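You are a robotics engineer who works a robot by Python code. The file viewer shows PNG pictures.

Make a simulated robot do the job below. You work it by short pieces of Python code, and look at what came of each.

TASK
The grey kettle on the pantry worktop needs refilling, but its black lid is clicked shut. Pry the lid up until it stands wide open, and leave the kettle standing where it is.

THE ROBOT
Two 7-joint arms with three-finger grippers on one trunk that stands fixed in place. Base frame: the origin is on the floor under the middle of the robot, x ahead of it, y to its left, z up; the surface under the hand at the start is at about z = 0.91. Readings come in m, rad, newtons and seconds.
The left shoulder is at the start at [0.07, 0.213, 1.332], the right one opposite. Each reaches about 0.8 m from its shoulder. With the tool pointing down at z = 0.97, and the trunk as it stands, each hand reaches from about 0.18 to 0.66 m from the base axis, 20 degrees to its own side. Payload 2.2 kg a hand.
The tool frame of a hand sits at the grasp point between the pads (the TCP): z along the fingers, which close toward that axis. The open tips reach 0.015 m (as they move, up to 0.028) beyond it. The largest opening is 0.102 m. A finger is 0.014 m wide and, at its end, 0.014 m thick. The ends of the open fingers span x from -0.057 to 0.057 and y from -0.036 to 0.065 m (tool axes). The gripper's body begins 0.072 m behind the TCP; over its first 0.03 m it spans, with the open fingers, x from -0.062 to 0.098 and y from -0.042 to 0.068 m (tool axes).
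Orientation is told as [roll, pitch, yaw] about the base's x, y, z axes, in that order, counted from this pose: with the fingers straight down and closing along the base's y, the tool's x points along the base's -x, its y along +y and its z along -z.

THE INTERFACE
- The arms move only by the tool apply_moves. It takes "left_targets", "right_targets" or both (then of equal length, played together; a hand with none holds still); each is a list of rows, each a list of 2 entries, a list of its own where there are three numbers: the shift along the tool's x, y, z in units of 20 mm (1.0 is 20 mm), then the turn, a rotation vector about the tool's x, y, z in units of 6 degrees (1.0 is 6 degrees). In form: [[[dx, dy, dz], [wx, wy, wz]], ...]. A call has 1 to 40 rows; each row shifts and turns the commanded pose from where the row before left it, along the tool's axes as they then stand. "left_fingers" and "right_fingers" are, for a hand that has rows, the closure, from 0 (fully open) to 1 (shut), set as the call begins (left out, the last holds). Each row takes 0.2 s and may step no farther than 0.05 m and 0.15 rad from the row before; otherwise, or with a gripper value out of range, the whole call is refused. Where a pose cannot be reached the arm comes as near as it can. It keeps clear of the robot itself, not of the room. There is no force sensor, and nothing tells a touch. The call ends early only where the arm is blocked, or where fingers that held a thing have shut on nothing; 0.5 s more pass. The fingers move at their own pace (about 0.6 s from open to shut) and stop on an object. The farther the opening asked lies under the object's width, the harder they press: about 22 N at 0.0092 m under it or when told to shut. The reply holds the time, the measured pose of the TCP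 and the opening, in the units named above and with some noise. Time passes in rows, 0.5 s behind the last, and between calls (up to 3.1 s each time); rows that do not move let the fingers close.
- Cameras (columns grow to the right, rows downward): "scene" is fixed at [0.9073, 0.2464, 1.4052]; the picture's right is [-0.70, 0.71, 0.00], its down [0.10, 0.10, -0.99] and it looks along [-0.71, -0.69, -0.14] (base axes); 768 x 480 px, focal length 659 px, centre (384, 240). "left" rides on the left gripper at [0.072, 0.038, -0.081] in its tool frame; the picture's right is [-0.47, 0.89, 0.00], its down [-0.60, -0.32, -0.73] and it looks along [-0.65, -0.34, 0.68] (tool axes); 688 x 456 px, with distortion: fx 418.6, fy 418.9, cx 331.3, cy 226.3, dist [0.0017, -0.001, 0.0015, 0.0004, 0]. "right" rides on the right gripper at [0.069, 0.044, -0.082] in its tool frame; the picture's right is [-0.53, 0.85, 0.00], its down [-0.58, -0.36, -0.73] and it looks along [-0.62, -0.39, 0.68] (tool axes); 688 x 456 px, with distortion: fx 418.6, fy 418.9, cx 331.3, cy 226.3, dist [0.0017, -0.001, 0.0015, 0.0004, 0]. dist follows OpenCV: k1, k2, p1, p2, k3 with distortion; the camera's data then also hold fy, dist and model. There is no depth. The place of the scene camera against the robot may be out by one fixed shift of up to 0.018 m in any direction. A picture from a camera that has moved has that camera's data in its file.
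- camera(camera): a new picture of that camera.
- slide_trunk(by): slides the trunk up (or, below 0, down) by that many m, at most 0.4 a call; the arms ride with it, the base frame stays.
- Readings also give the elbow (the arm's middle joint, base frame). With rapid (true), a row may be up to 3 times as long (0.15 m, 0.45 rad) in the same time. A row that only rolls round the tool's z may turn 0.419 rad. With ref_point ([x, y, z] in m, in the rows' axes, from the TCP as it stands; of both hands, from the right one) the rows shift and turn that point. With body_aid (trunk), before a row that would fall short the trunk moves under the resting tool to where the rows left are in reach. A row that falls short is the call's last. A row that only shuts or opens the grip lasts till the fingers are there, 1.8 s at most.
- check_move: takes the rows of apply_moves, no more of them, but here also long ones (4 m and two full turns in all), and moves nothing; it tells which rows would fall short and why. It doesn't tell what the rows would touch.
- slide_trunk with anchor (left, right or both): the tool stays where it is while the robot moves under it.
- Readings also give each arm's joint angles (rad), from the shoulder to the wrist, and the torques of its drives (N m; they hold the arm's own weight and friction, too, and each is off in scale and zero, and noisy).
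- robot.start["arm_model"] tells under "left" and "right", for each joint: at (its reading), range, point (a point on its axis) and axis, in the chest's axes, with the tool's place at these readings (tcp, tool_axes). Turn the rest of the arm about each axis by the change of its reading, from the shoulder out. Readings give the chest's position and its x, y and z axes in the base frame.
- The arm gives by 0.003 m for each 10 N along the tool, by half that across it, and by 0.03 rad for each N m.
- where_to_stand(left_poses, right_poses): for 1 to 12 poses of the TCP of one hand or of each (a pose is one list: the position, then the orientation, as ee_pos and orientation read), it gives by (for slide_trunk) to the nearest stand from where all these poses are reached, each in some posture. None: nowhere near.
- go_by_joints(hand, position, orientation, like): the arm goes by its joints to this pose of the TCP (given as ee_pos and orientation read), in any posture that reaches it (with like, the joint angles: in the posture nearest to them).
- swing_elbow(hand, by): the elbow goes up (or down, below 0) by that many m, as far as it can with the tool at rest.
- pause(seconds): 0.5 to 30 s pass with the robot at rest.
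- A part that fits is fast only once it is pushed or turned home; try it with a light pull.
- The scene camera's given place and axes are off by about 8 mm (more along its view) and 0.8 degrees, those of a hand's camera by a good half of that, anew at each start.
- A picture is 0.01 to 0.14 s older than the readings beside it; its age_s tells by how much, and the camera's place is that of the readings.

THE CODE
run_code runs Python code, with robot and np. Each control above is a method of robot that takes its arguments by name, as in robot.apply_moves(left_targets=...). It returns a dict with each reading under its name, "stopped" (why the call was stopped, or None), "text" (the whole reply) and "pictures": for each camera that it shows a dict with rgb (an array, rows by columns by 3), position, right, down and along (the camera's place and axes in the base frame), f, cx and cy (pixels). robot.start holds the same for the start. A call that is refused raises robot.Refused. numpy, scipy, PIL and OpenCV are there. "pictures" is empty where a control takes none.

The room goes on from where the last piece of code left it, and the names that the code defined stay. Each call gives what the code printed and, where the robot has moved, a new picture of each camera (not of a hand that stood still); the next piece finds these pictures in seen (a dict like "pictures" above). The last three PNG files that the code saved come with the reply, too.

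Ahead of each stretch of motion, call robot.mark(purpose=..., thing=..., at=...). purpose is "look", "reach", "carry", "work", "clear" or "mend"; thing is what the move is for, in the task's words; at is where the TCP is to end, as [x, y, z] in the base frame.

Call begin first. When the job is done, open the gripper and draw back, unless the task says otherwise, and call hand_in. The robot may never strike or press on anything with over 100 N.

Request:
begin()

```text
The code runs in /workdir/runs/start0.
time_s: 0.0
left_ee_pos: [0.4146, -0.0039, 1.3901]
left_orientation: [-0.001, -0.003, 0.003]
left_grip_width: 0.1001
left_joint angles: [2.389, 0.166, -1.794, 1.347, -0.775, 1.696, -2.0]
left_joint torques: [12.46, 3.06, 4.94, -3.64, -0.07, 0.04, 0.0]
left_elbow: [0.2824, 0.2333, 1.548]
right_ee_pos: [0.244, -0.3348, 1.4112]
right_orientation: [0.001, -0.002, 0.0]
right_grip_width: 0.0999
right_joint angles: [0.438, 2.197, 0.293, 2.005, -0.665, 1.913, -2.588]
right_joint torques: [2.9, 6.07, 2.95, -4.94, -0.01, -0.01, -0.01]
right_elbow: [0.0184, -0.4534, 1.5119]
trunk travel left (down, up): [-0.87, 0.07]
chest position: [-0.0006, -0.0002, 1.3314]
chest axes: [[1.0, -0.0002, 0.0], [0.0002, 1.0, 0.0], [0.0, 0.0, 1.0]]
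at 0 s; pictures: scene, right, left
```

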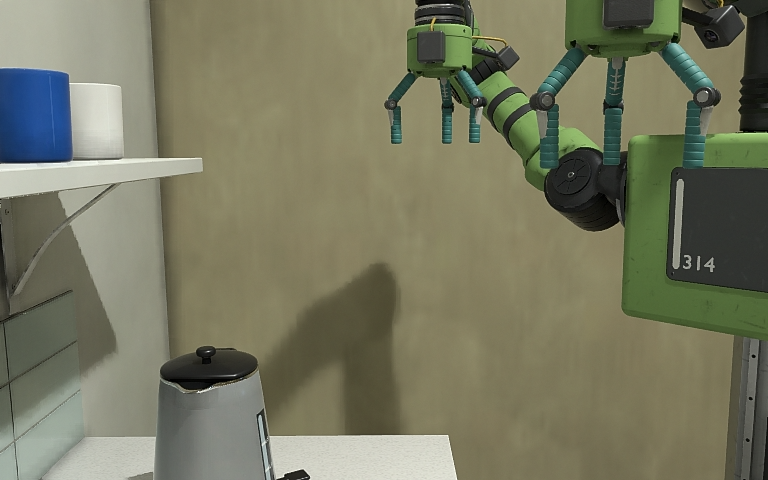

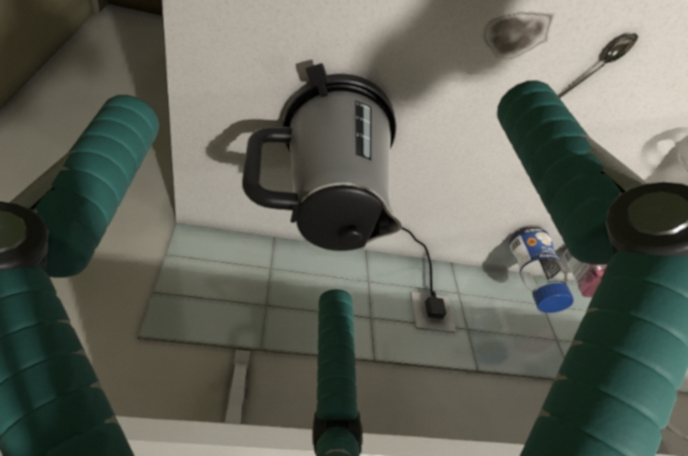

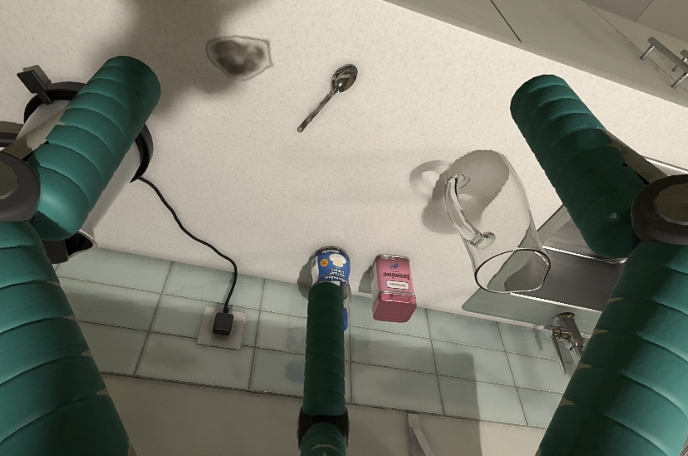

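```python
from PIL import Image
import cv2, json
np.set_printoptions(precision=4, suppress=True)
S=robot.start
print(S.keys())
for k,p in S['pictures'].items():
    print(k,{a:b for a,b in p.items() if a!='rgb'})
print(json.dumps(S['arm_model'],default=lambda o:np.array(o).tolist()))
def crop(p,box,s,name):
    im=Image.fromarray(p['rgb']).crop(box); im=im.resize((im.width*s,im.height*s),Image.BICUBIC); im.save(name)
crop(S['pictures']['scene'],(130,320,330,480),5,'a.png')
crop(S['pictures']['right'],(220,40,440,270),4,'b.png')
```

```text
dict_keys(['stopped', 'text', 'time_s', 'left_ee_pos', 'left_orientation', 'left_grip_width', 'left_joint angles', 'left_joint torques', 'left_elbow', 'right_ee_pos', 'right_orientation', 'right_grip_width', 'right_joint angles', 'right_joint torques', 'right_elbow', 'trunk travel left (down, up)', 'chest position', 'chest axes', 'pictures', 'arm_model'])
scene {'position': array([0.9073, 0.2464, 1.4052]), 'right': array([-0.6998,  0.7143,  0.    ]), 'down': array([ 0.1012,  0.0991, -0.9899]), 'along': array([-0.7071, -0.6928, -0.1417]), 'f': 659.4, 'cx': 384.0, 'cy': 240.0, 'age_s': 0.023}
right {'position': array([ 0.1741, -0.291 ,  1.4925]), 'right': array([0.5341, 0.8454, 0.0002]), 'down': array([ 0.5752, -0.3635,  0.7328]), 'along': array([ 0.6195, -0.3913, -0.6805]), 'f': 418.6, 'cx': 331.3, 'cy': 226.3, 'fy': 418.9, 'dist': array([ 0.0017, -0.001 ,  0.0015,  0.0004,  0.    ]), 'model': 'radial', 'age_s': 0.034}
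left {'position': array([0.3403, 0.0335, 1.4718]), 'right': array([ 0.4635,  0.8862, -0.0008]), 'down': array([ 0.6033, -0.3149,  0.7328]), 'along': array([ 0.6491, -0.3401, -0.6804]), 'f': 418.6, 'cx': 331.3, 'cy': 226.3, 'fy': 418.9, 'dist': array([ 0.0017, -0.001 ,  0.0015,  0.0004,  0.    ]), 'model': 'radial', 'age_s': 0.046}
{"left": {"at": [2.38918, 0.16616, -1.79385, 1.34809, -0.77423, 1.69611, -1.99997], "range": [[-1.15192, 2.96706], [-0.40143, 2.56563], [-2.56563, 2.56563], [0.03491, 2.51327], [-2.86234, 2.86234], [-2.00713, 2.00713], [-3.00197, 3.00197]], "point": [[0.07, 0.1462, 0.0], [0.07, 0.2133, 0.0], [0.131, 0.2282, 0.0651], [0.2811, 0.2355, 0.2162], [0.3351, 0.1659, 0.2478], [0.4135, -0.0048, 0.2718], [0.4135, -0.0048, 0.2168]], "axis": [[0.0, -1.0, 0.0], [-0.73, 0.0, 0.6834], [-0.674, -0.1653, -0.72], [0.687, 0.2182, -0.6932], [-0.4138, 0.9015, -0.1264], [0.9088, 0.4172, 0.0005], [-0.0011, 0.0011, 1.0]], "slides": [false, false, false, false, false, false, false], "tcp": [0.4137, -0.005, 0.0583], "tool_axes": [[-1.0, -0.0013, -0.0011], [-0.0013, 1.0, -0.0011], [0.0011, -0.0011, -1.0]]}, "right": {"at": [0.43755, 2.19702, 0.29356, 2.00538, -0.66462, 1.91358, -2.58832], "range": [[-1.15192, 2.96706], [-0.40143, 2.56563], [-2.56563, 2.56563], [0.03491, 2.51327], [-2.86234, 2.86234], [-2.00713, 2.00713], [-3.00197, 3.00197]], "point": [[0.07, -0.1462, 0.0], [0.07, -0.2133, 0.0], [0.0475, -0.2866, 0.048], [0.0172, -0.4528, 0.1779], [0.0913, -0.4278, 0.2292], [0.2429, -0.3341, 0.293], [0.243, -0.3341, 0.238]], "axis": [[0.0, -1.0, 0.0], [-0.9058, 0.0, -0.4237], [-0.2484, -0.8102, 0.5309], [-0.5908, 0.5611, 0.5799], [0.8009, 0.4949, 0.3371], [-0.5254, 0.8509, -0.0011], [0.0015, -0.0004, -1.0]], "slides": [false, false, false, false, false, false, false], "tcp":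 [0.2432, -0.3341, 0.0795], "tool_axes": [[-1.0, 0.0, -0.0015], [0.0, 1.0, -0.0004], [0.0015, -0.0004, -1.0]]}}
at 0 s; pictures: a.png, b.png
```

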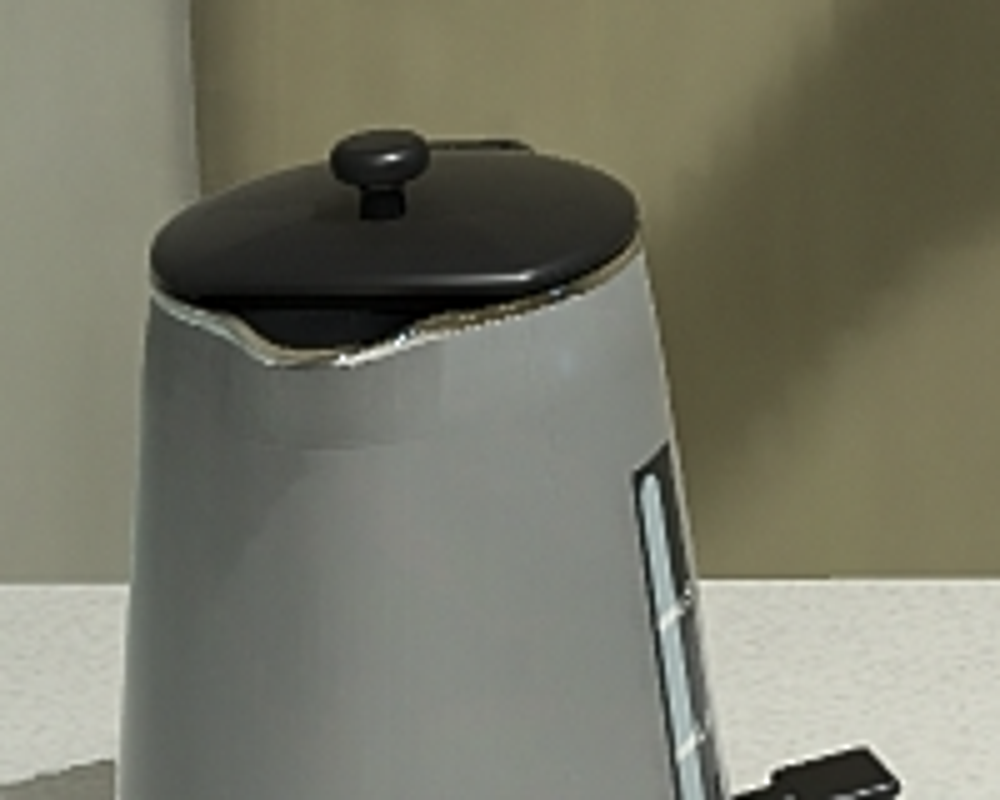

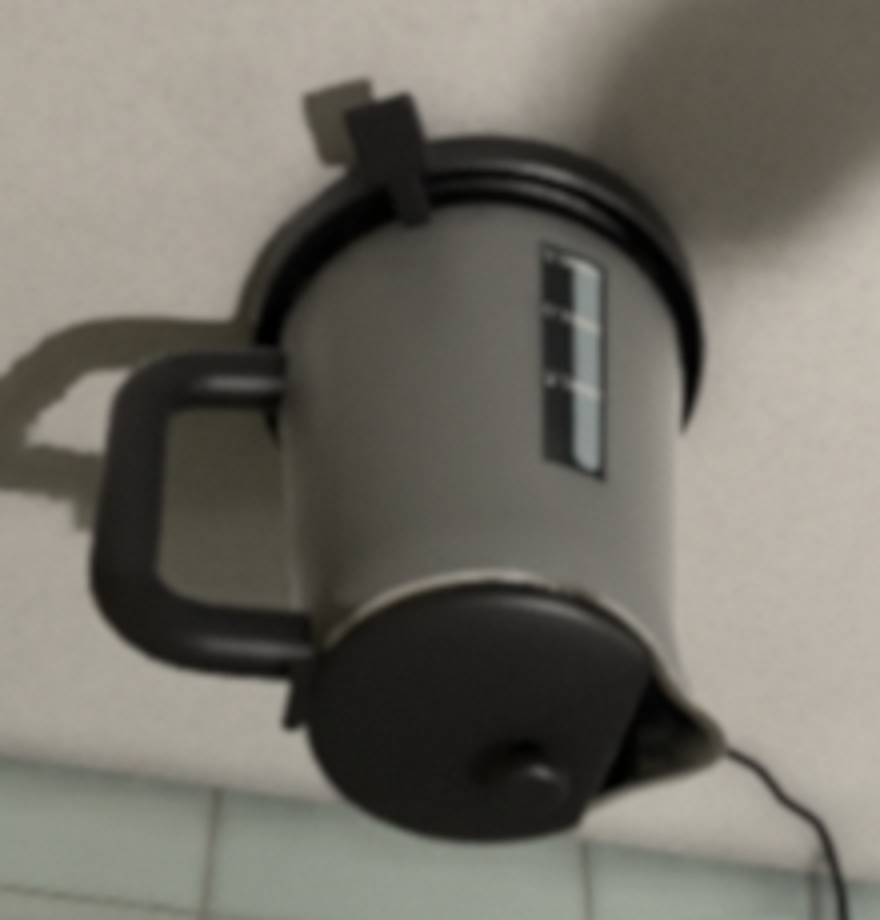

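```python
def ray(p,u,v):
    if 'dist' in p:
        K=np.array([[p['f'],0,p['cx']],[0,p['fy'],p['cy']],[0,0,1]])
        x,y=cv2.undistortPoints(np.array([[[u,v]]],float),K,np.array(p['dist']))[0,0]
    else:
        x=(u-p['cx'])/p['f'];y=(v-p['cy'])/p['f']
    d=p['along']+x*p['right']+y*p['down']
    return np.array(p['position']),d/np.linalg.norm(d)
def tri(*rs):
    A=np.zeros((3,3));b=np.zeros(3)
    for o,d in rs:
        M=np.eye(3)-np.outer(d,d);A+=M;b+=M@o
    x=np.linalg.solve(A,b)
    return x,[float(np.linalg.norm(np.cross(x-o,d))) for o,d in rs]
def onz(r,z):
    o,d=r;return o+d*(z-o[2])/d[2]
def proj(p,X):
    X=np.atleast_2d(X)-p['position']
    z=X@p['along'];x=X@p['right']/z;y=X@p['down']/z
    return np.c_[p['cx']+p['f']*x,p['cy']+p.get('fy',p['f'])*y]
P0=S['pictures'];sc=P0['scene'];rc=P0['right'];lc=P0['left']
sa=lambda u,v:ray(sc,130+u/5-.5,320+v/5-.5)
rb=lambda u,v:ray(rc,220+u/4-.5,40+v/4-.5)
print('knob',tri(sa(380,157),rb(535,783)))
print('stem base',tri(sa(383,215),rb(522,757)))
print('spout tip',tri(sa(312,362),rb(727,748)))
print('hinge near end',tri(sa(530,145),rb(300,655)))
print('lid corner near',tri(sa(535,285),rb(652,655)))
print('lid corner far',tri(sa(190,297),rb(580,820)))
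print('switch',tri(sa(865,760),rb(380,105)))
print('gauge top',tri(sa(652,460),rb(573,470)))
crop(lc,(0,40,200,280),4,'a.png')
im=Image.fromarray(rc['rgb']).crop((270,160,420,270)).resize((1200,880),Image.BICUBIC)
a=(np.array(im)/255.)**0.5*255;Image.fromarray(a.astype(np.uint8)).save('b.png')
im=Image.fromarray(sc['rgb']).crop((150,335,270,405)).resize((1200,700),Image.BICUBIC)
a=(np.array(im)/255.)**0.5*255;Image.fromarray(a.astype(np.uint8)).save('c.png')
```

```text
knob (array([ 0.5011, -0.4655,  1.1573]), [0.004852112355040365, 0.0048521123550400135])
stem base (array([ 0.5006, -0.4686,  1.143 ]), [0.006844526317051369, 0.006844526317051494])
spout tip (array([ 0.5467, -0.4205,  1.1291]), [0.005156648274727489, 0.005156648274727632])
hinge near end (array([ 0.4344, -0.5045,  1.1375]), [0.006091856478950735, 0.006091856478950453])
lid corner near (array([ 0.4905, -0.418 ,  1.1348]), [0.0071531535672176, 0.007153153567217625])
lid corner far (array([ 0.5486, -0.4747,  1.132 ]), [0.005845806673533172, 0.005845806673532945])
switch (array([ 0.3766, -0.442 ,  0.9612]), [0.008122510272227806, 0.008122510272227716])
gauge top (array([ 0.4572, -0.422 ,  1.0796]), [0.008208626557965108, 0.008208626557965063])
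at 0 s; pictures: a.png, b.png, c.png
```

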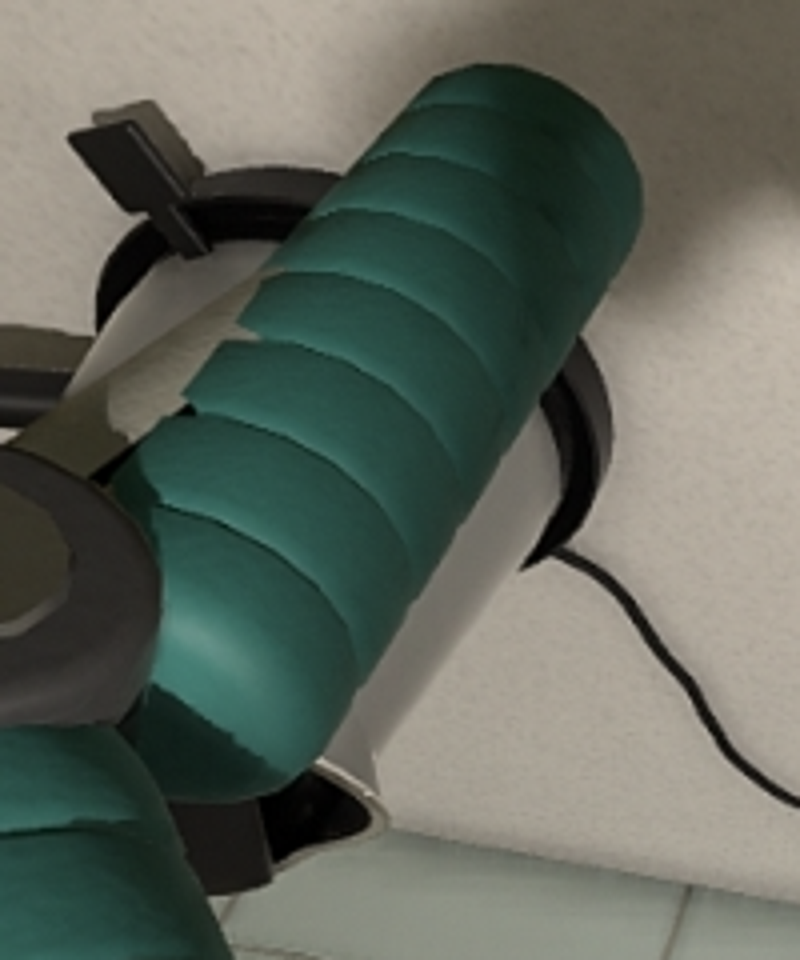

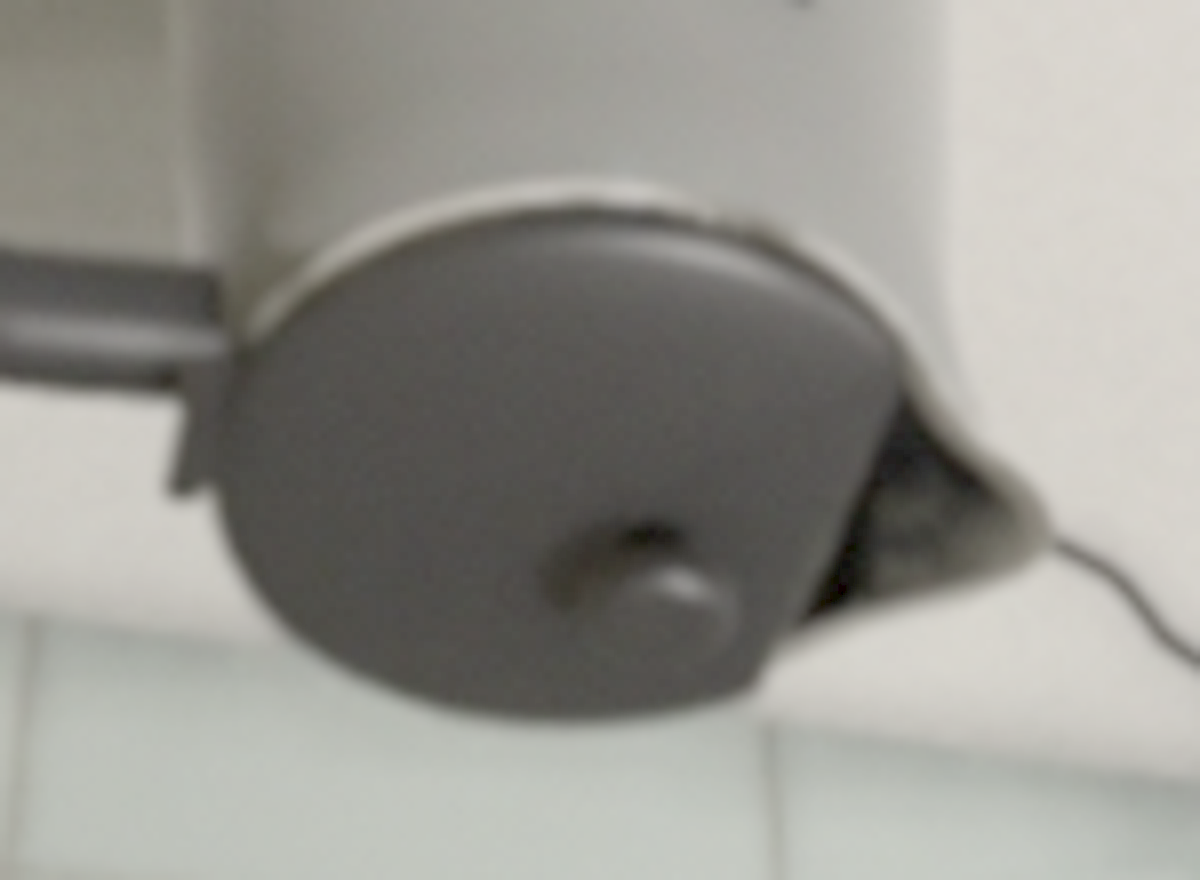

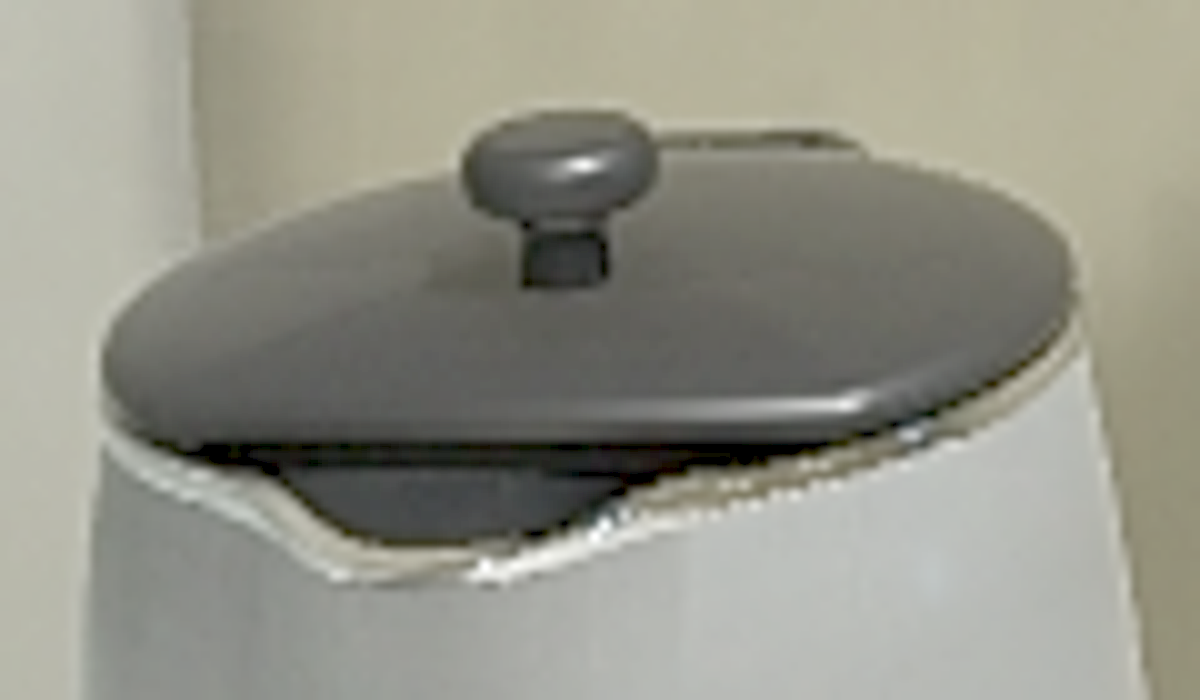

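```python
for uv in [(165,0),(176,222),(368,250),(455,264)]:
    print('worktop',uv,onz(ray(rc,*uv),0.91))
for uv in [(172,261),(265,278),(425,308),(390,0),(680,100)]:
    print('worktop L',uv,onz(ray(lc,*uv),0.91))
for uv in [(86,437),(449,435)]:
    print('worktop S',uv,onz(ray(sc,*uv),0.91))
def onx(r,x):
    o,d=r;return o+d*(x-o[0])/d[0]
def ony(r,y):
    o,d=r;return o+d*(y-o[1])/d[1]
for x in (0.74,0.76,0.78):
    print(x,'shelf back',onx(ray(rc,130,419),x),onx(ray(rc,520,447),x),'bracket',onx(ray(rc,242,351),x), onx(ray(sc,4,318),x))
for x in (0.54,0.56,0.58,0.60,0.62):
    print(x,'shelf front',onx(ray(sc,202,158),x),onx(ray(sc,202,171),x),onx(ray(sc,0,172),x),onx(ray(sc,0,198),x))
la=lambda u,v:ray(lc,u/4-.5,40+v/4-.5)
print('spout',tri(rb(727,748),la(385,826)),tri(sa(312,362),la(385,826)))
print('corner far',tri(rb(580,822),la(272,880)))
print('switch c1',tri(rb(347,110),la(68,135)),'c2',tri(rb(410,92),la(135,120)))
crop(sc,(370,0,768,190),3,'a.png')
crop(sc,(0,50,260,330),4,'b.png')
```

```text
worktop (165, 0) [ 0.2257 -0.578   0.91  ]
worktop (176, 222) [ 0.5256 -0.8845  0.91  ]
worktop (368, 250) [ 0.8111 -0.5989  0.91  ]
worktop (455, 264) [ 0.9596 -0.4562  0.91  ]
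worktop L (172, 261) [ 0.8141 -0.6043  0.91  ]
worktop L (265, 278) [ 0.9594 -0.461   0.91  ]
worktop L (425, 308) [ 1.2492 -0.1788  0.91  ]
worktop L (390, 0) [0.5424 0.0098 0.91  ]
worktop L (680, 100) [0.8707 0.3401 0.91  ]
worktop S (86, 437) [ 0.4991 -0.8698  0.91  ]
worktop S (449, 435) [ 0.0568 -0.4296  0.91  ]
0.74 shelf back [ 0.74   -1.1615  1.1815] [ 0.74   -0.3895  1.3484] bracket [ 0.74   -0.8594  1.1055] [ 0.74   -0.38    1.2568]
0.76 shelf back [ 0.76   -1.1922  1.1705] [ 0.76   -0.3929  1.3433] bracket [ 0.76   -0.8795  1.0918] [ 0.76   -0.3051  1.2746]
0.78 shelf back [ 0.78   -1.223   1.1595] [ 0.78   -0.3964  1.3382] bracket [ 0.78   -0.8996  1.0781] [ 0.78   -0.2302  1.2923]
0.54 shelf front [ 0.54   -0.383   1.3922] [ 0.54   -0.384   1.3785] [ 0.54   -1.0794  1.3583] [ 0.54   -1.092   1.3108]
0.56 shelf front [ 0.56   -0.3487  1.3929] [ 0.56   -0.3497  1.38  ] [ 0.56   -1.0072  1.3608] [ 0.56   -1.0191  1.3159]
0.58 shelf front [ 0.58   -0.3145  1.3936] [ 0.58   -0.3154  1.3814] [ 0.58   -0.935   1.3634] [ 0.58   -0.9462  1.3211]
0.6 shelf front [ 0.6    -0.2802  1.3943] [ 0.6    -0.2811  1.3829] [ 0.6    -0.8628  1.3659] [ 0.6    -0.8734  1.3262]
0.62 shelf front [ 0.62   -0.2459  1.3951] [ 0.62   -0.2467  1.3843] [ 0.62   -0.7906  1.3685] [ 0.62   -0.8005  1.3314]
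spout (array([ 0.565, -0.429,  1.12 ]), [0.0018892696251489084, 0.0018892696251487555]) (array([ 0.5538, -0.4044,  1.1354]), [0.004142545623247476, 0.004142545623247445])
corner far (array([ 0.5678, -0.486 ,  1.1216]), [7.129531226906301e-05, 7.129531226927135e-05])
switch c1 (array([ 0.3847, -0.4647,  0.9425]), [0.0005509068836554948, 0.0005509068836555968]) c2 (array([ 0.3924, -0.444 ,  0.9382]), [0.0007896112158056318, 0.0007896112158057195])
at 0 s; pictures: a.png, b.png
```

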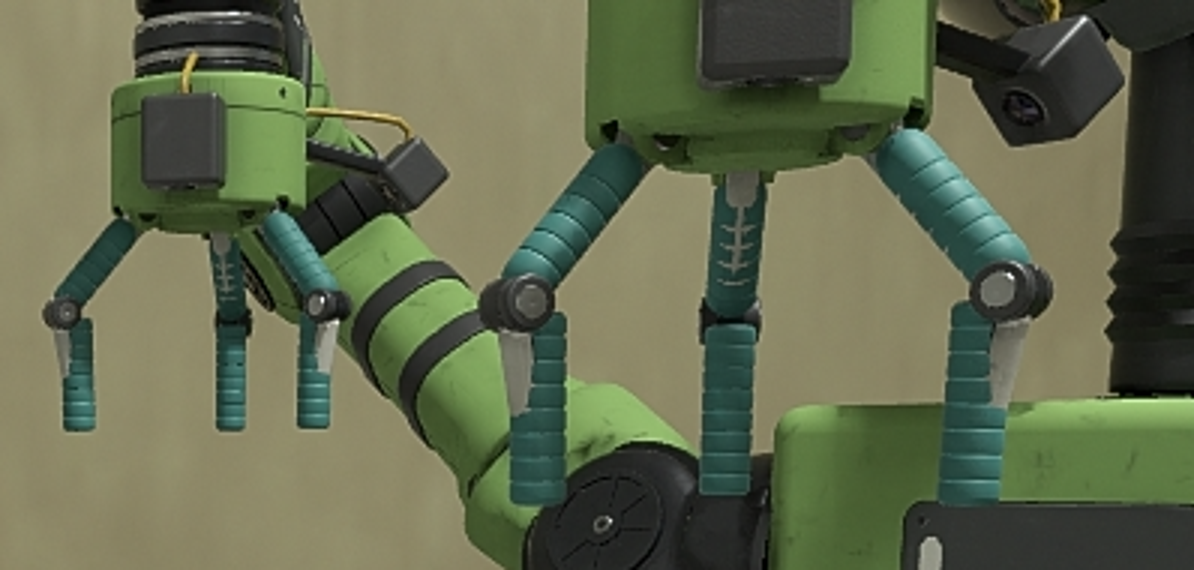

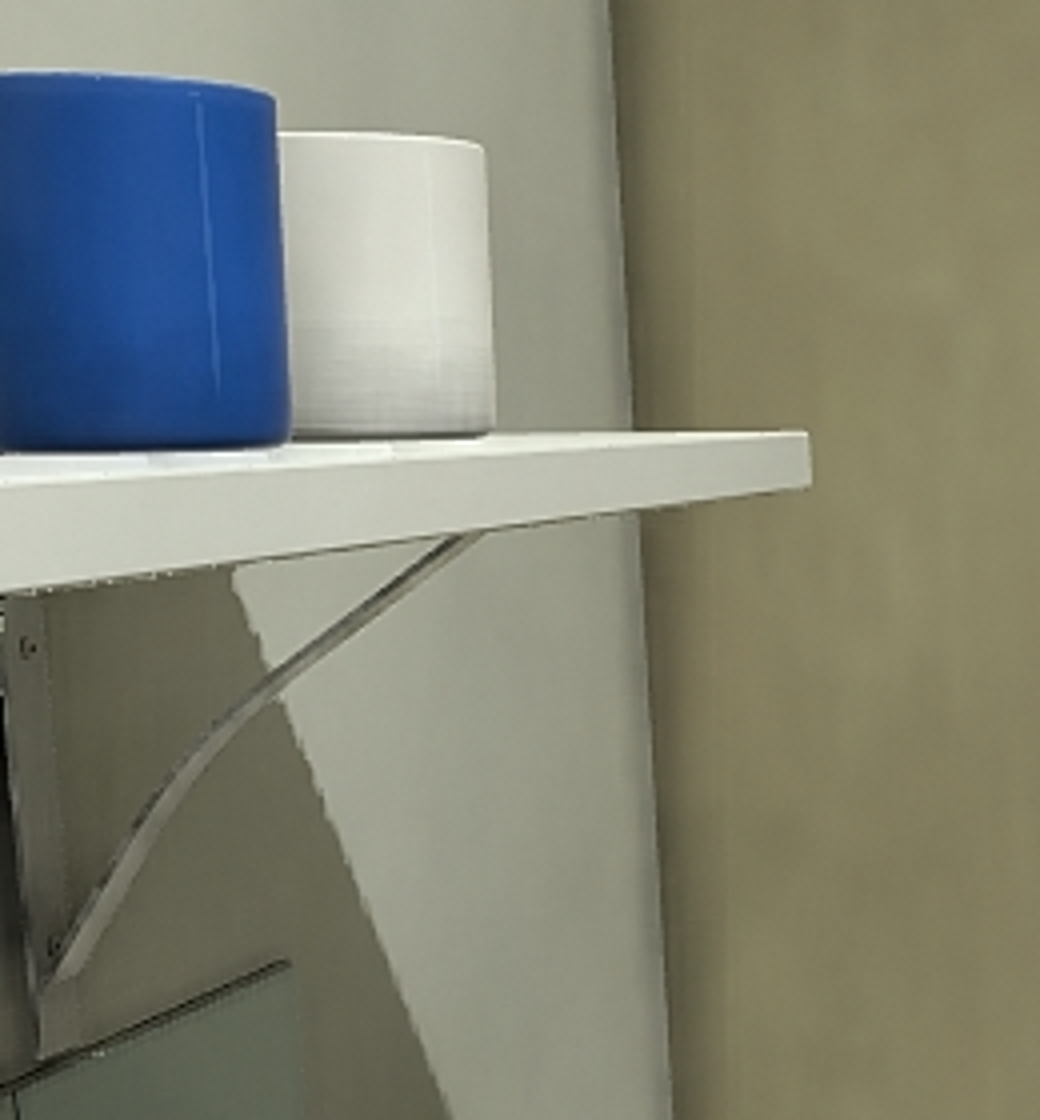

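```python
from scipy.spatial.transform import Rotation as Ro, Slerp
from scipy.optimize import least_squares
R0=np.diag([-1.,1,-1])
def Rof(o): return Ro.from_euler('xyz',o).as_matrix()@R0
def oof(R): return Ro.from_matrix(R@R0.T).as_euler('xyz')
def adj(p,c):
    # c: shift(3) and rotvec(3) in the camera's own axes
    M=np.c_[p['right'],p['down'],p['along']]
    M2=M@Ro.from_rotvec(c[3:]).as_matrix()
    q=dict(p);q['position']=p['position']+M@c[:3];q['right'],q['down'],q['along']=M2.T
    return q
A=lambda u,v:(130+u/5-.5,320+v/5-.5);B=lambda u,v:(220+u/4-.5,40+v/4-.5);L=lambda u,v:(u/4-.5,40+v/4-.5)
F=lambda u,v:(370+u/3-.5,v/3-.5)
obs={'knob':{'s':A(380,158),'r':(270+655/8-.5,160+612/8-.5)},
'spout':{'s':A(305,362),'r':B(726,748),'l':L(385,826)},
'cfar':{'r':B(580,822),'l':L(272,880)},
'cnear':{'s':A(535,288),'r':B(652,655)},
'sw1':{'r':B(347,110),'l':L(68,135),'s':A(862,748)},
'sw2':{'r':B(410,95),'l':L(130,122),'s':A(898,783)},
'g1':{'s':A(668,440),'r':B(543,461)},
'g2':{'s':A(633,473),'r':B(606,481)},
'wc':{'s':(86,436.5),'r':(176,222)},
't1':{'r':(368,250),'l':(172,261)},
't2':{'r':(455,264),'l':(265,278)},
'tile':{'s':(72,290),'r':(138,337)},
'plug':{'r':(435,308),'l':(223,324)},
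'spoon':{'r':(619,46),'l':(344,78)},
}
tips=[]
for h,uv in (('right',[(79,430),(231,430),(314,428)]),('left',[(538,503),(725,493),(970,503)])):
    Rh=Rof(S[h+'_orientation']);ph=np.array(S[h+'_ee_pos'])
    for t,w in zip([(-.0502,-.029,.015),(.0502,-.029,.015),(0,.058,.015)],uv):
        tips.append((ph+Rh@np.array(t),F(*w)));print(proj(sc,tips[-1][0]),F(*w))
names=list(obs);cams0={'s':sc,'r':rc,'l':lc}
X0=np.array([tri(*[ray(cams0[k],*uv) for k,uv in obs[n].items()])[0] for n in names])
def res(x):
    cs={k:adj(cams0[k],x[6*i:6*i+6]) for i,k in enumerate('srl')}
    X=x[18:].reshape(-1,3);r=[]
    r+=list(x[:3]/.012)+list(x[3:6]/.012)
    for i in (1,2): r+=list(x[6*i:6*i+3]/.003)+list(x[6*i+3:6*i+6]/.006)
    for n,Xn in zip(names,X):
        for k,uv in obs[n].items(): r+=list((proj(cs[k],Xn)[0]-uv)/1.)
        if n in('wc','t1','t2'): r.append((Xn[2]-.91)/.005)
    for Xt,uv in tips: r+=list((proj(cs['s'],Xt)[0]-uv)/1.)
    return np.array(r)
sol=least_squares(res,np.r_[np.zeros(18),X0.ravel()],loss='soft_l1')
print(sol.x[:18].reshape(3,6),sol.cost)
for n,X in zip(names,sol.x[18:].reshape(-1,3)):print(n,X)
CS,CR,CL=sol.x[:18].reshape(3,6)
sc2=adj(sc,CS);rc2=adj(rc,CR)
nw=np.array([.7071,-.7071,0])
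def onn(r,dd):
    o,d=r;return o+d*(dd-o@nw)/(d@nw)
for dd in (.76,.78,.8,.82,.84):
    print(dd,onn(ray(sc2,202,171),dd),onn(ray(sc2,0,198),dd),onn(ray(rc2,130,419),dd),onn(ray(rc2,520,447),dd))
```

```text
[[378.7489 152.5876]] (395.8333333333333, 142.83333333333334)
[[429.0461 152.1992]] (446.5, 142.83333333333334)
[[455.6196 152.8018]] (474.1666666666667, 142.16666666666666)
[[526.31   184.6912]] (548.8333333333334, 167.16666666666666)
[[588.2822 180.2516]] (611.1666666666666, 163.83333333333334)
[[665.5553 186.9762]] (692.8333333333333, 167.16666666666666)
[[-0.0071  0.0113  0.004  -0.0006 -0.0195  0.0096]
 [ 0.0006 -0.0009 -0.0007  0.0001 -0.0005 -0.0007]
 [-0.0012 -0.0006  0.0014  0.0044  0.001  -0.0059]] 8.37971538146768
knob [ 0.5179 -0.4779  1.1448]
spout [ 0.5656 -0.4293  1.1183]
cfar [ 0.568  -0.4855  1.1205]
cnear [ 0.5076 -0.4268  1.1218]
sw1 [ 0.3845 -0.4644  0.944 ]
sw2 [ 0.3909 -0.4422  0.9444]
g1 [ 0.4641 -0.438   1.0671]
g2 [ 0.4823 -0.4255  1.0672]
wc [ 0.5272 -0.8871  0.906 ]
t1 [ 0.8097 -0.5981  0.911 ]
t2 [ 0.953  -0.4545  0.9123]
tile [ 0.5304 -0.8867  1.1621]
plug [ 0.8999 -0.5028  1.0412]
spoon [ 0.6058 -0.0875  0.9089]
0.76 [ 0.3999 -0.6749  1.358 ] [ 0.7726 -0.3022  1.3587] [ 0.4144 -0.6604  1.3601] [ 0.6943 -0.3806  1.3594]
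0.78 [ 0.3641 -0.739   1.3555] [ 0.763  -0.3401  1.3562] [ 0.4255 -0.6776  1.3539] [ 0.7183 -0.3847  1.3533]
0.8 [ 0.3284 -0.803   1.3531] [ 0.7533 -0.3781  1.3538] [ 0.4366 -0.6947  1.3478] [ 0.7424 -0.3889  1.3472]
0.82 [ 0.2926 -0.867   1.3506] [ 0.7437 -0.416   1.3513] [ 0.4478 -0.7119  1.3417] [ 0.7665 -0.3931  1.341 ]
0.84 [ 0.2569 -0.9311  1.3481] [ 0.734  -0.4539  1.3489] [ 0.4589 -0.729   1.3356] [ 0.7906 -0.3973  1.3349]
at 0 s; pictures: none, as the robot has not moved
```

```python
AM=S['arm_model']['right']
def fk(q,chest=np.array(S['chest position'])):
    T=np.eye(4);pts=[]
    for i in range(7):
        a=np.array(AM['axis'][i]);a/=np.linalg.norm(a);p=np.array(AM['point'][i])
        pts.append(T[:3,:3]@p+T[:3,3]+chest)
        Ri=Ro.from_rotvec(a*(q[i]-AM['at'][i])).as_matrix();Ti=np.eye(4);Ti[:3,:3]=Ri;Ti[:3,3]=p-Ri@p
        T=T@Ti
    return T[:3,:3]@np.array(AM['tcp'])+T[:3,3]+chest,T[:3,:3]@np.array(AM['tool_axes']).T,np.array(pts)
lo,hi=np.array(AM['range']).T
def ik(p,R,q0,chest=np.array(S['chest position'])):
    def f(q):
        a,b,_=fk(q,chest);return np.r_[(a-p)*100,Ro.from_matrix(b@R.T).as_rotvec()*20,(q-q0)*.1]
    s=least_squares(f,np.clip(q0,lo+1e-3,hi-1e-3),bounds=(lo,hi));return s.x,np.linalg.norm(s.fun[:6])
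def rows_from(p0,Rs,poses):
    rows=[];p,R=p0,Rs
    for p1,R1 in poses:
        rows.append([(R.T@(p1-p)/.02).tolist(),(Ro.from_matrix(R.T@R1).as_rotvec()/np.radians(6)).tolist()]);p,R=p1,R1
    return rows
def line(p0,Ra,p1,Rb,n,ease=True):
    sl=Slerp([0,1],Ro.from_matrix([Ra,Rb]));t=np.arange(1,n+1)/n
    if ease:t=np.clip(t*t*(3-2*t),0,1)
    return [(p0+(p1-p0)*s,sl(s).as_matrix()) for s in t]
ez=np.array([0,0,1.])
for z in (1.12,1.125,1.13):
    print('hinge',z,onz(ray(rc2,*B(298,657)),z),onz(ray(rc2,*B(287,727)),z),onz(ray(sc2,*A(525,147)),z))
K=np.array([.5179,-.4779,1.1448]);e1=np.array([.7071,.7071,0]);e2=np.cross(ez,e1)
H=K-.078*e1;H[2]=1.125
def graspR(tilt,ldir,yaw):
    l=np.array([np.cos(np.radians(ldir)),np.sin(np.radians(ldir)),0])
    return Ro.from_rotvec(np.cross(ez,l)*np.radians(tilt)).as_matrix()@Rof([0,0,np.radians(yaw)])
def arc(p,R,angs,H,e2):
    out=[]
    for a in angs:
        Q=Ro.from_rotvec(-e2*np.radians(a)).as_matrix();out.append((H+Q@(p-H),Q@R))
    return out
p0=np.array(S['right_ee_pos']);Rs=Rof(S['right_orientation'])
for tilt,ldir,yaw in [(20,135,-15),(22,115,-35)]:
    Rg=graspR(tilt,ldir,yaw);pg=K-Rg[:,2]*.02
    path=line(p0,Rs,pg-Rg[:,2]*.06,Rg,10)+[(pg,Rg)]+arc(pg,Rg,np.arange(5,111,5),H,e2)
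    q=np.array(S['right_joint angles'])
    print(tilt,ldir,yaw)
    for i,(p,R) in enumerate(path):
        q,e=ik(p,R,q)
        if i in(4,9,10,14,18,22,26,28,30,32):
            pts=fk(q)[2];print(i,q.round(2),round(e,3),'elbow',pts[3].round(3),'wrist',pts[5].round(3),round(pts[5]@nw,3))
    print(robot.check_move(right_targets=rows_from(p0,Rs,path))['text'])
```

```text
hinge 1.12 [ 0.4531 -0.5213  1.12  ] [ 0.4766 -0.5428  1.12  ] [ 0.4466 -0.528   1.12  ]
hinge 1.125 [ 0.4493 -0.5182  1.125 ] [ 0.4725 -0.5394  1.125 ] [ 0.4551 -0.5139  1.125 ]
hinge 1.13 [ 0.4456 -0.5151  1.13  ] [ 0.4685 -0.536   1.13  ] [ 0.4636 -0.4999  1.13  ]
20 135 -15
4 [ 0.1   2.13  0.19  1.96 -1.1   1.54 -2.58] 0.0 elbow [ 0.081 -0.467  1.497] wrist [ 0.343 -0.372  1.526] 0.506
9 [-0.46  2.22  0.27  1.66 -1.33  1.11 -2.51] 0.0 elbow [ 0.179 -0.449  1.487] wrist [ 0.447 -0.407  1.421] 0.604
10 [-0.63  2.21  0.27  1.6  -1.38  0.98 -2.5 ] 0.0 elbow [ 0.202 -0.45   1.466] wrist [ 0.461 -0.422  1.364] 0.624
14 [-0.29  1.86  0.18  1.69 -1.42  0.94 -2.61] 0.0 elbow [ 0.123 -0.501  1.411] wrist [ 0.4   -0.483  1.376] 0.624
18 [-0.16  1.28  0.55  1.7  -1.61  1.24 -2.78] 0.0 elbow [ 0.082 -0.506  1.255] wrist [ 0.34  -0.543  1.358] 0.624
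22 [-0.16  1.01  0.78  1.63 -1.48  1.26 -2.98] 0.0 elbow [ 0.066 -0.479  1.186] wrist [ 0.287 -0.596  1.312] 0.624
26 [ 0.12  0.68  1.    1.58 -1.57  1.5  -3.  ] 1.832 elbow [ 0.11  -0.421  1.115] wrist [ 0.246 -0.62   1.257] 0.612
28 [ 0.21  0.57  1.11  1.54 -1.57  1.57 -3.  ] 2.768 elbow [ 0.131 -0.398  1.099] wrist [ 0.23  -0.627  1.225] 0.607
30 [ 0.3   0.48  1.24  1.49 -1.57  1.65 -3.  ] 3.564 elbow [ 0.154 -0.378  1.091] wrist [ 0.218 -0.632  1.189] 0.601
32 [ 0.4   0.41  1.37  1.42 -1.57  1.72 -3.  ] 4.21 elbow [ 0.177 -0.361  1.089] wrist [ 0.211 -0.632  1.149] 0.596
right hand would fall short: row 25, 26, 27, 28, 29, 30, 31, 32, 33 (row 25: joint 7 at its end (1 is at the shoulder); short by 0.009 m and 0.087 rad; another posture of the arm reaches the last pose; with body_aid the robot looks for a place from which the rows are in reach)
22 115 -35
4 [ 0.05  2.21  0.19  1.96 -1.08  1.5  -2.41] 0.0 elbow [ 0.088 -0.453  1.517] wrist [ 0.351 -0.359  1.525] 0.502
9 [-0.55  2.38  0.25  1.61 -1.28  1.13 -2.13] 0.0 elbow [ 0.209 -0.417  1.507] wrist [ 0.471 -0.378  1.417] 0.601
10 [-0.69  2.35  0.24  1.56 -1.34  1.01 -2.12] 0.0 elbow [ 0.229 -0.423  1.481] wrist [ 0.481 -0.399  1.361] 0.622
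14 [-0.38  2.04  0.15  1.67 -1.37  0.92 -2.2 ] 0.0 elbow [ 0.148 -0.48   1.452] wrist [ 0.419 -0.46   1.384] 0.622
18 [ 0.25  1.84 -0.36  1.71 -1.21  0.79 -2.41] 0.001 elbow [ 0.078 -0.507  1.406] wrist [ 0.356 -0.524  1.375] 0.622
22 [ 0.78  1.88 -1.    1.66 -0.6   0.61 -2.97] 0.001 elbow [ 0.033 -0.509  1.39 ] wrist [ 0.298 -0.582  1.337] 0.622
26 [ 2.3   1.99 -2.15  1.55 -0.76  0.87 -3.  ] 0.001 elbow [ 0.005 -0.499  1.252] wrist [ 0.253 -0.626  1.272] 0.622
28 [ 2.68  2.17 -2.27  1.46 -0.86  1.04 -3.  ] 0.001 elbow [ 0.018 -0.475  1.187] wrist [ 0.238 -0.642  1.233] 0.622
30 [ 2.93  2.34 -2.24  1.36 -0.97  1.22 -3.  ] 0.001 elbow [ 0.047 -0.445  1.137] wrist [ 0.227 -0.653  1.19 ] 0.622
32 [ 2.97  2.43 -2.21  1.33 -0.9   1.24 -3.  ] 1.167 elbow [ 0.049 -0.428  1.118] wrist [ 0.215 -0.65   1.156] 0.612
every row is in reach
at 0 s; pictures: scene
```

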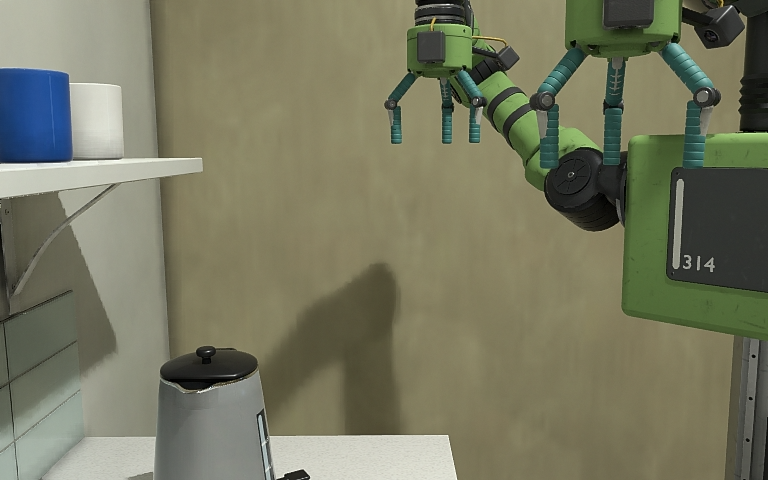

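```python
for tilt,ldir,yaw in [(18,110,-45),(18,105,-55),(18,105,-65),(18,135,-75)]:
    Rg=graspR(tilt,ldir,yaw);pg=K-Rg[:,2]*.02
    path=line(p0,Rs,pg-Rg[:,2]*.06,Rg,10)+[(pg,Rg)]+arc(pg,Rg,np.arange(5,116,5),H,e2)
    path.append((path[-1][0]-path[-1][1][:,2]*.04,path[-1][1]))
    q=np.array(S['right_joint angles'])
    print(tilt,ldir,yaw)
    for i,(p,R) in enumerate(path):
        q,e=ik(p,R,q)
        if i in(10,18,26,28,30,32,34):
            pts=fk(q)[2];print(i,q.round(2),round(e,3),'elbow',pts[3].round(3),'wrist',pts[5].round(3),round(pts[5]@nw,3))
    print(robot.check_move(right_targets=rows_from(p0,Rs,path))['text'])
for z in (1.09,1.1,1.11):
    print(z,'handle',onz(ray(rc2,*B(300,645)),z),onz(ray(rc2,*B(180,635)),z),onz(ray(rc2,*B(95,580)),z-.025))
```

```text
18 110 -45
10 [-0.72  2.38  0.24  1.47 -1.2   1.04 -2.07] 0.0 elbow [ 0.237 -0.418  1.479] wrist [ 0.493 -0.41   1.367] 0.639
18 [ 0.16  1.79 -0.23  1.62 -1.14  0.9  -2.34] 0.001 elbow [ 0.087 -0.509  1.395] wrist [ 0.365 -0.538  1.38 ] 0.639
26 [ 2.09  1.89 -2.08  1.45 -0.52  0.91 -3.  ] 0.002 elbow [ 0.016 -0.508  1.284] wrist [ 0.261 -0.642  1.274] 0.639
28 [ 2.54  2.03 -2.32  1.36 -0.6   1.05 -3.  ] 0.001 elbow [ 0.02  -0.493  1.225] wrist [ 0.245 -0.658  1.233] 0.639
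30 [ 2.81  2.19 -2.37  1.25 -0.67  1.2  -3.  ] 0.0 elbow [ 0.037 -0.471  1.175] wrist [ 0.235 -0.669  1.19 ] 0.639
32 [ 2.97  2.31 -2.34  1.15 -0.71  1.32 -3.  ] 0.329 elbow [ 0.056 -0.45   1.142] wrist [ 0.227 -0.671  1.147] 0.635
34 [ 2.97  2.36 -2.22  1.05 -0.72  1.46 -3.  ] 0.97 elbow [ 0.052 -0.441  1.132] wrist [ 0.189 -0.685  1.118] 0.618
every row is in reach
18 105 -55
10 [-0.74  2.41  0.22  1.45 -1.15  1.05 -1.92] 0.0 elbow [ 0.244 -0.41   1.482] wrist [ 0.499 -0.408  1.367] 0.642
18 [ 0.08  1.8  -0.15  1.6  -1.14  0.93 -2.16] 0.001 elbow [ 0.093 -0.508  1.399] wrist [ 0.37  -0.537  1.384] 0.642
26 [ 1.54  1.82 -1.73  1.44 -0.24  0.87 -3.  ] 0.002 elbow [ 0.022 -0.513  1.328] wrist [ 0.264 -0.643  1.279] 0.642
28 [ 2.2   1.91 -2.23  1.35 -0.3   0.99 -3.  ] 0.001 elbow [ 0.016 -0.506  1.271] wrist [ 0.248 -0.66   1.239] 0.642
30 [ 2.57  2.04 -2.43  1.24 -0.35  1.12 -3.  ] 0.0 elbow [ 0.023 -0.491  1.22 ] wrist [ 0.236 -0.671  1.195] 0.642
32 [ 2.81  2.16 -2.49  1.11 -0.4   1.26 -3.  ] 0.0 elbow [ 0.041 -0.473  1.178] wrist [ 0.23  -0.677  1.149] 0.642
34 [ 2.89  2.23 -2.42  0.93 -0.45  1.46 -3.  ] 0.0 elbow [ 0.048 -0.464  1.162] wrist [ 0.196 -0.697  1.116] 0.631
every row is in reach
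18 105 -65
10 [-0.73  2.43  0.19  1.45 -1.13  1.03 -1.75] 0.0 elbow [ 0.245 -0.407  1.485] wrist [ 0.499 -0.408  1.367] 0.642
18 [ 0.06  1.83 -0.16  1.6  -1.1   0.9  -2.  ] 0.001 elbow [ 0.093 -0.506  1.405] wrist [ 0.37  -0.537  1.384] 0.642
26 [ 1.04  1.82 -1.39  1.44  0.02  0.86 -3.  ] 0.001 elbow [ 0.03  -0.513  1.36 ] wrist [ 0.264 -0.643  1.279] 0.642
28 [ 1.81  1.84 -2.04  1.35 -0.03  0.97 -3.  ] 0.002 elbow [ 0.02  -0.511  1.306] wrist [ 0.248 -0.66   1.239] 0.642
30 [ 2.32  1.92 -2.43  1.24 -0.06  1.09 -3.  ] 0.001 elbow [ 0.021 -0.503  1.256] wrist [ 0.236 -0.671  1.195] 0.642
32 [ 2.71  2.09 -2.57  1.11 -0.21  1.23 -2.93] 0.001 elbow [ 0.034 -0.483  1.198] wrist [ 0.23  -0.677  1.149] 0.642
34 [ 2.8   2.17 -2.52  0.93 -0.28  1.43 -2.91] 0.0 elbow [ 0.04  -0.473  1.177] wrist [ 0.196 -0.697  1.116] 0.631
every row is in reach
18 135 -75
10 [-0.62  2.31  0.15  1.56 -1.2   0.9  -1.55] 0.0 elbow [ 0.213 -0.433  1.484] wrist [ 0.467 -0.427  1.367] 0.632
18 [ 0.33  1.85 -0.51  1.66 -0.93  0.71 -1.98] 0.001 elbow [ 0.071 -0.508  1.404] wrist [ 0.344 -0.55   1.36 ] 0.632
26 [ 1.34  1.82 -1.71  1.45  0.2   0.85 -3.  ] 0.002 elbow [ 0.023 -0.513  1.338] wrist [ 0.253 -0.641  1.244] 0.632
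28 [ 1.96  1.86 -2.25  1.35  0.18  0.97 -3.  ] 0.001 elbow [ 0.017 -0.509  1.29 ] wrist [ 0.241 -0.653  1.203] 0.632
30 [ 2.4   1.96 -2.57  1.24  0.14  1.09 -2.98] 0.004 elbow [ 0.02  -0.499  1.242] wrist [ 0.234 -0.66   1.16 ] 0.632
32 [ 2.82  2.21 -2.57  1.11 -0.22  1.23 -2.76] 0.0 elbow [ 0.039 -0.465  1.165] wrist [ 0.232 -0.662  1.116] 0.632
34 [ 2.88  2.27 -2.53  0.94 -0.23  1.42 -2.76] 0.0 elbow [ 0.045 -0.455  1.15 ] wrist [ 0.2   -0.676  1.077] 0.62
every row is in reach
1.09 handle [ 0.4715 -0.5362  1.09  ] [ 0.4467 -0.5669  1.09  ] [ 0.4283 -0.5923  1.065 ]
1.1 handle [ 0.4641 -0.53    1.1   ] [ 0.4399 -0.56    1.1   ] [ 0.4223 -0.5852  1.075 ]
1.11 handle [ 0.4567 -0.5239  1.11  ] [ 0.4331 -0.5531  1.11  ] [ 0.4164 -0.5782  1.085 ]
at 0 s; pictures: scene
```

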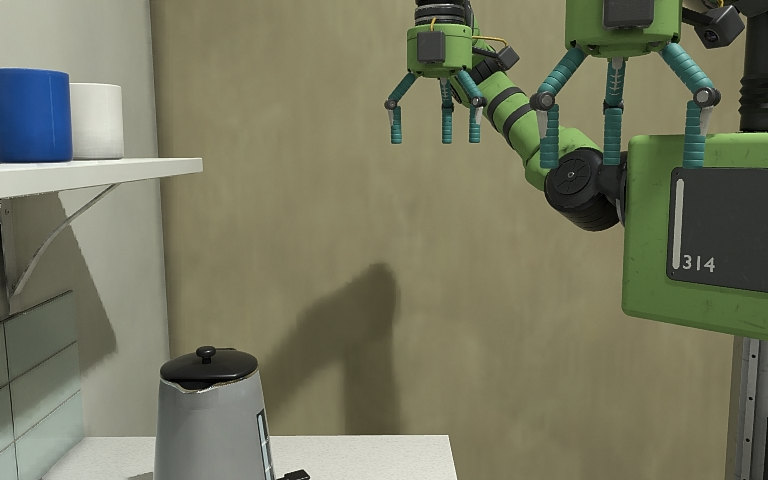

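```python
Rg=graspR(20,103,-55);pg=K-Rg[:,2]*.02
pre=pg-Rg[:,2]*.045
n=16;t=np.arange(1,n+1)/n;s=t*t*(3-2*t)
c1=pre-Rg[:,2]*.09
sl=Slerp([0,1],Ro.from_matrix([Rs,Rg]))
path=[((1-u)**2*p0+2*u*(1-u)*c1+u*u*pre,sl(1-(1-u)**1.3).as_matrix()) for u in s]
rows=rows_from(p0,Rs,path)
print([ (round(np.linalg.norm(r[0])*.02,3),round(np.linalg.norm(r[1])*np.radians(6),3)) for r in rows])
print([round((p-R[:,2]*.2135)@nw,3) for p,R in path])
robot.mark(purpose='reach',thing="knob of the kettle's lid",at=pg.tolist())
r=robot.apply_moves(right_targets=rows,right_fingers=0.45)
print(r['text'],pre,oof(Rg))
cur=(pre,Rg);r1=r
```

```text
[(np.float64(0.007), np.float64(0.015)), (np.float64(0.019), np.float64(0.042)), (np.float64(0.028), np.float64(0.064)), (np.float64(0.035), np.float64(0.081)), (np.float64(0.038), np.float64(0.094)), (np.float64(0.04), np.float64(0.101)), (np.float64(0.038), np.float64(0.104)), (np.float64(0.036), np.float64(0.103)), (np.float64(0.032), np.float64(0.097)), (np.float64(0.027), np.float64(0.088)), (np.float64(0.022), np.float64(0.076)), (np.float64(0.017), np.float64(0.061)), (np.float64(0.013), np.float64(0.045)), (np.float64(0.01), np.float64(0.029)), (np.float64(0.006), np.float64(0.014)), (np.float64(0.002), np.float64(0.003))]
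[np.float64(0.414), np.float64(0.426), np.float64(0.444), np.float64(0.467), np.float64(0.491), np.float64(0.516), np.float64(0.54), np.float64(0.561), np.float64(0.579), np.float64(0.594), np.float64(0.605), np.float64(0.613), np.float64(0.618), np.float64(0.621), np.float64(0.623), np.float64(0.623)]
time_s: 3.6
left_ee_pos: [0.4146, -0.0041, 1.3901]
left_orientation: [-0.001, -0.003, 0.003]
left_grip_width: 0.1001
left_joint angles: [2.388, 0.168, -1.794, 1.351, -0.775, 1.695, -1.998]
left_joint torques: [12.38, 3.09, 5.13, -3.42, -0.06, 0.01, -0.04]
left_elbow: [0.2826, 0.2369, 1.5494]
right_ee_pos: [0.5123, -0.4554, 1.2072]
right_orientation: [-0.136, -0.321, -0.934]
right_grip_width: 0.0539
right_joint angles: [-0.681, 2.361, 0.365, 1.491, -1.272, 1.234, -1.845]
right_joint torques: [15.01, 5.65, 3.69, -4.35, -0.55, -0.12, 0.03]
right_elbow: [0.2319, -0.4169, 1.485]
right joints allow a turn about the tool's z of: [4.887, -1.047]
trunk travel left (down, up): [-0.87, 0.07]
chest position: [-0.0007, 0.0003, 1.3331]
chest axes: [[1.0, 0.0, 0.0], [0.0, 1.0, 0.0001], [0.0, -0.0001, 1.0]] [ 0.5129 -0.4562  1.2059] [-0.1355 -0.3227 -0.9378]
at 4 s; pictures: scene, right
```

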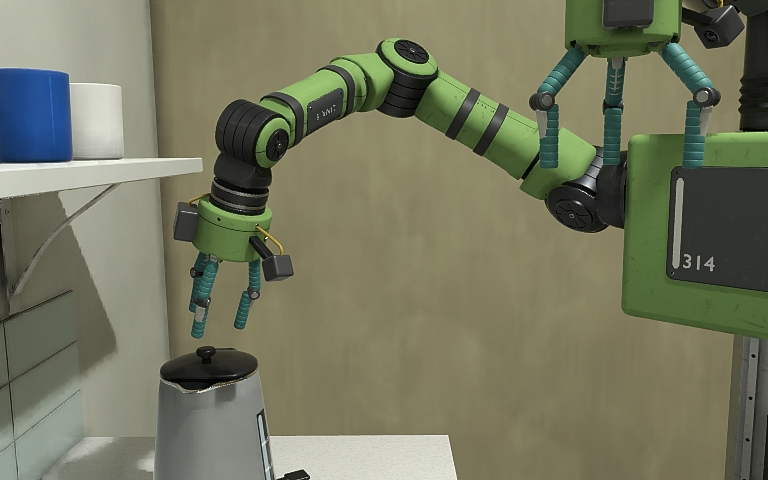

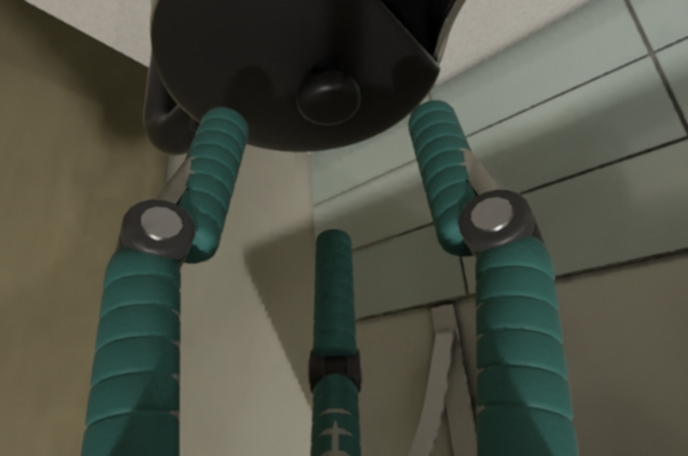

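```python
def avg(cam,n=5):
    ps=[robot.camera(camera=cam)['pictures'][cam] for _ in range(n)]
    q=dict(ps[0]);q['rgb']=np.mean([p['rgb'].astype(np.float32) for p in ps],0)
    for k in('position','right','down','along'):q[k]=np.mean([p[k] for p in ps],0)
    return q
def zoom(p,box,s,name,g=.55,pts=None,lines=None):
    a=np.array(p['rgb'],np.float32)[box[1]:box[3],box[0]:box[2]]
    a=cv2.resize(a,None,fx=s,fy=s,interpolation=cv2.INTER_CUBIC)
    a=np.ascontiguousarray((np.clip(a/255,0,1)**g*255).astype(np.uint8))
    tf=lambda uv:((np.array(uv)-box[:2]+.5)*s).round().astype(np.int32)
    if pts is not None:
        for uv in pts: cv2.circle(a,tuple(int(x) for x in tf(uv)),3,(255,0,0),-1)
    if lines is not None:
        for l in lines: cv2.polylines(a,[tf(l)],False,(255,255,0),1)
    Image.fromarray(a).save(name)
s1=avg('scene');h1=avg('right')
print(h1['position'],proj(adj(h1,CR),K),proj(adj(h1,CR),H))
zoom(h1,(120,0,480,270),3,'a.png',.5)
zoom(s1,(150,280,280,400),8,'b.png',.55)
```

```text
[ 0.5042 -0.3524  1.2568] [[328.7447  90.3331]] [[213.6723 135.1592]]
at 4 s; pictures: a.png, b.png
```

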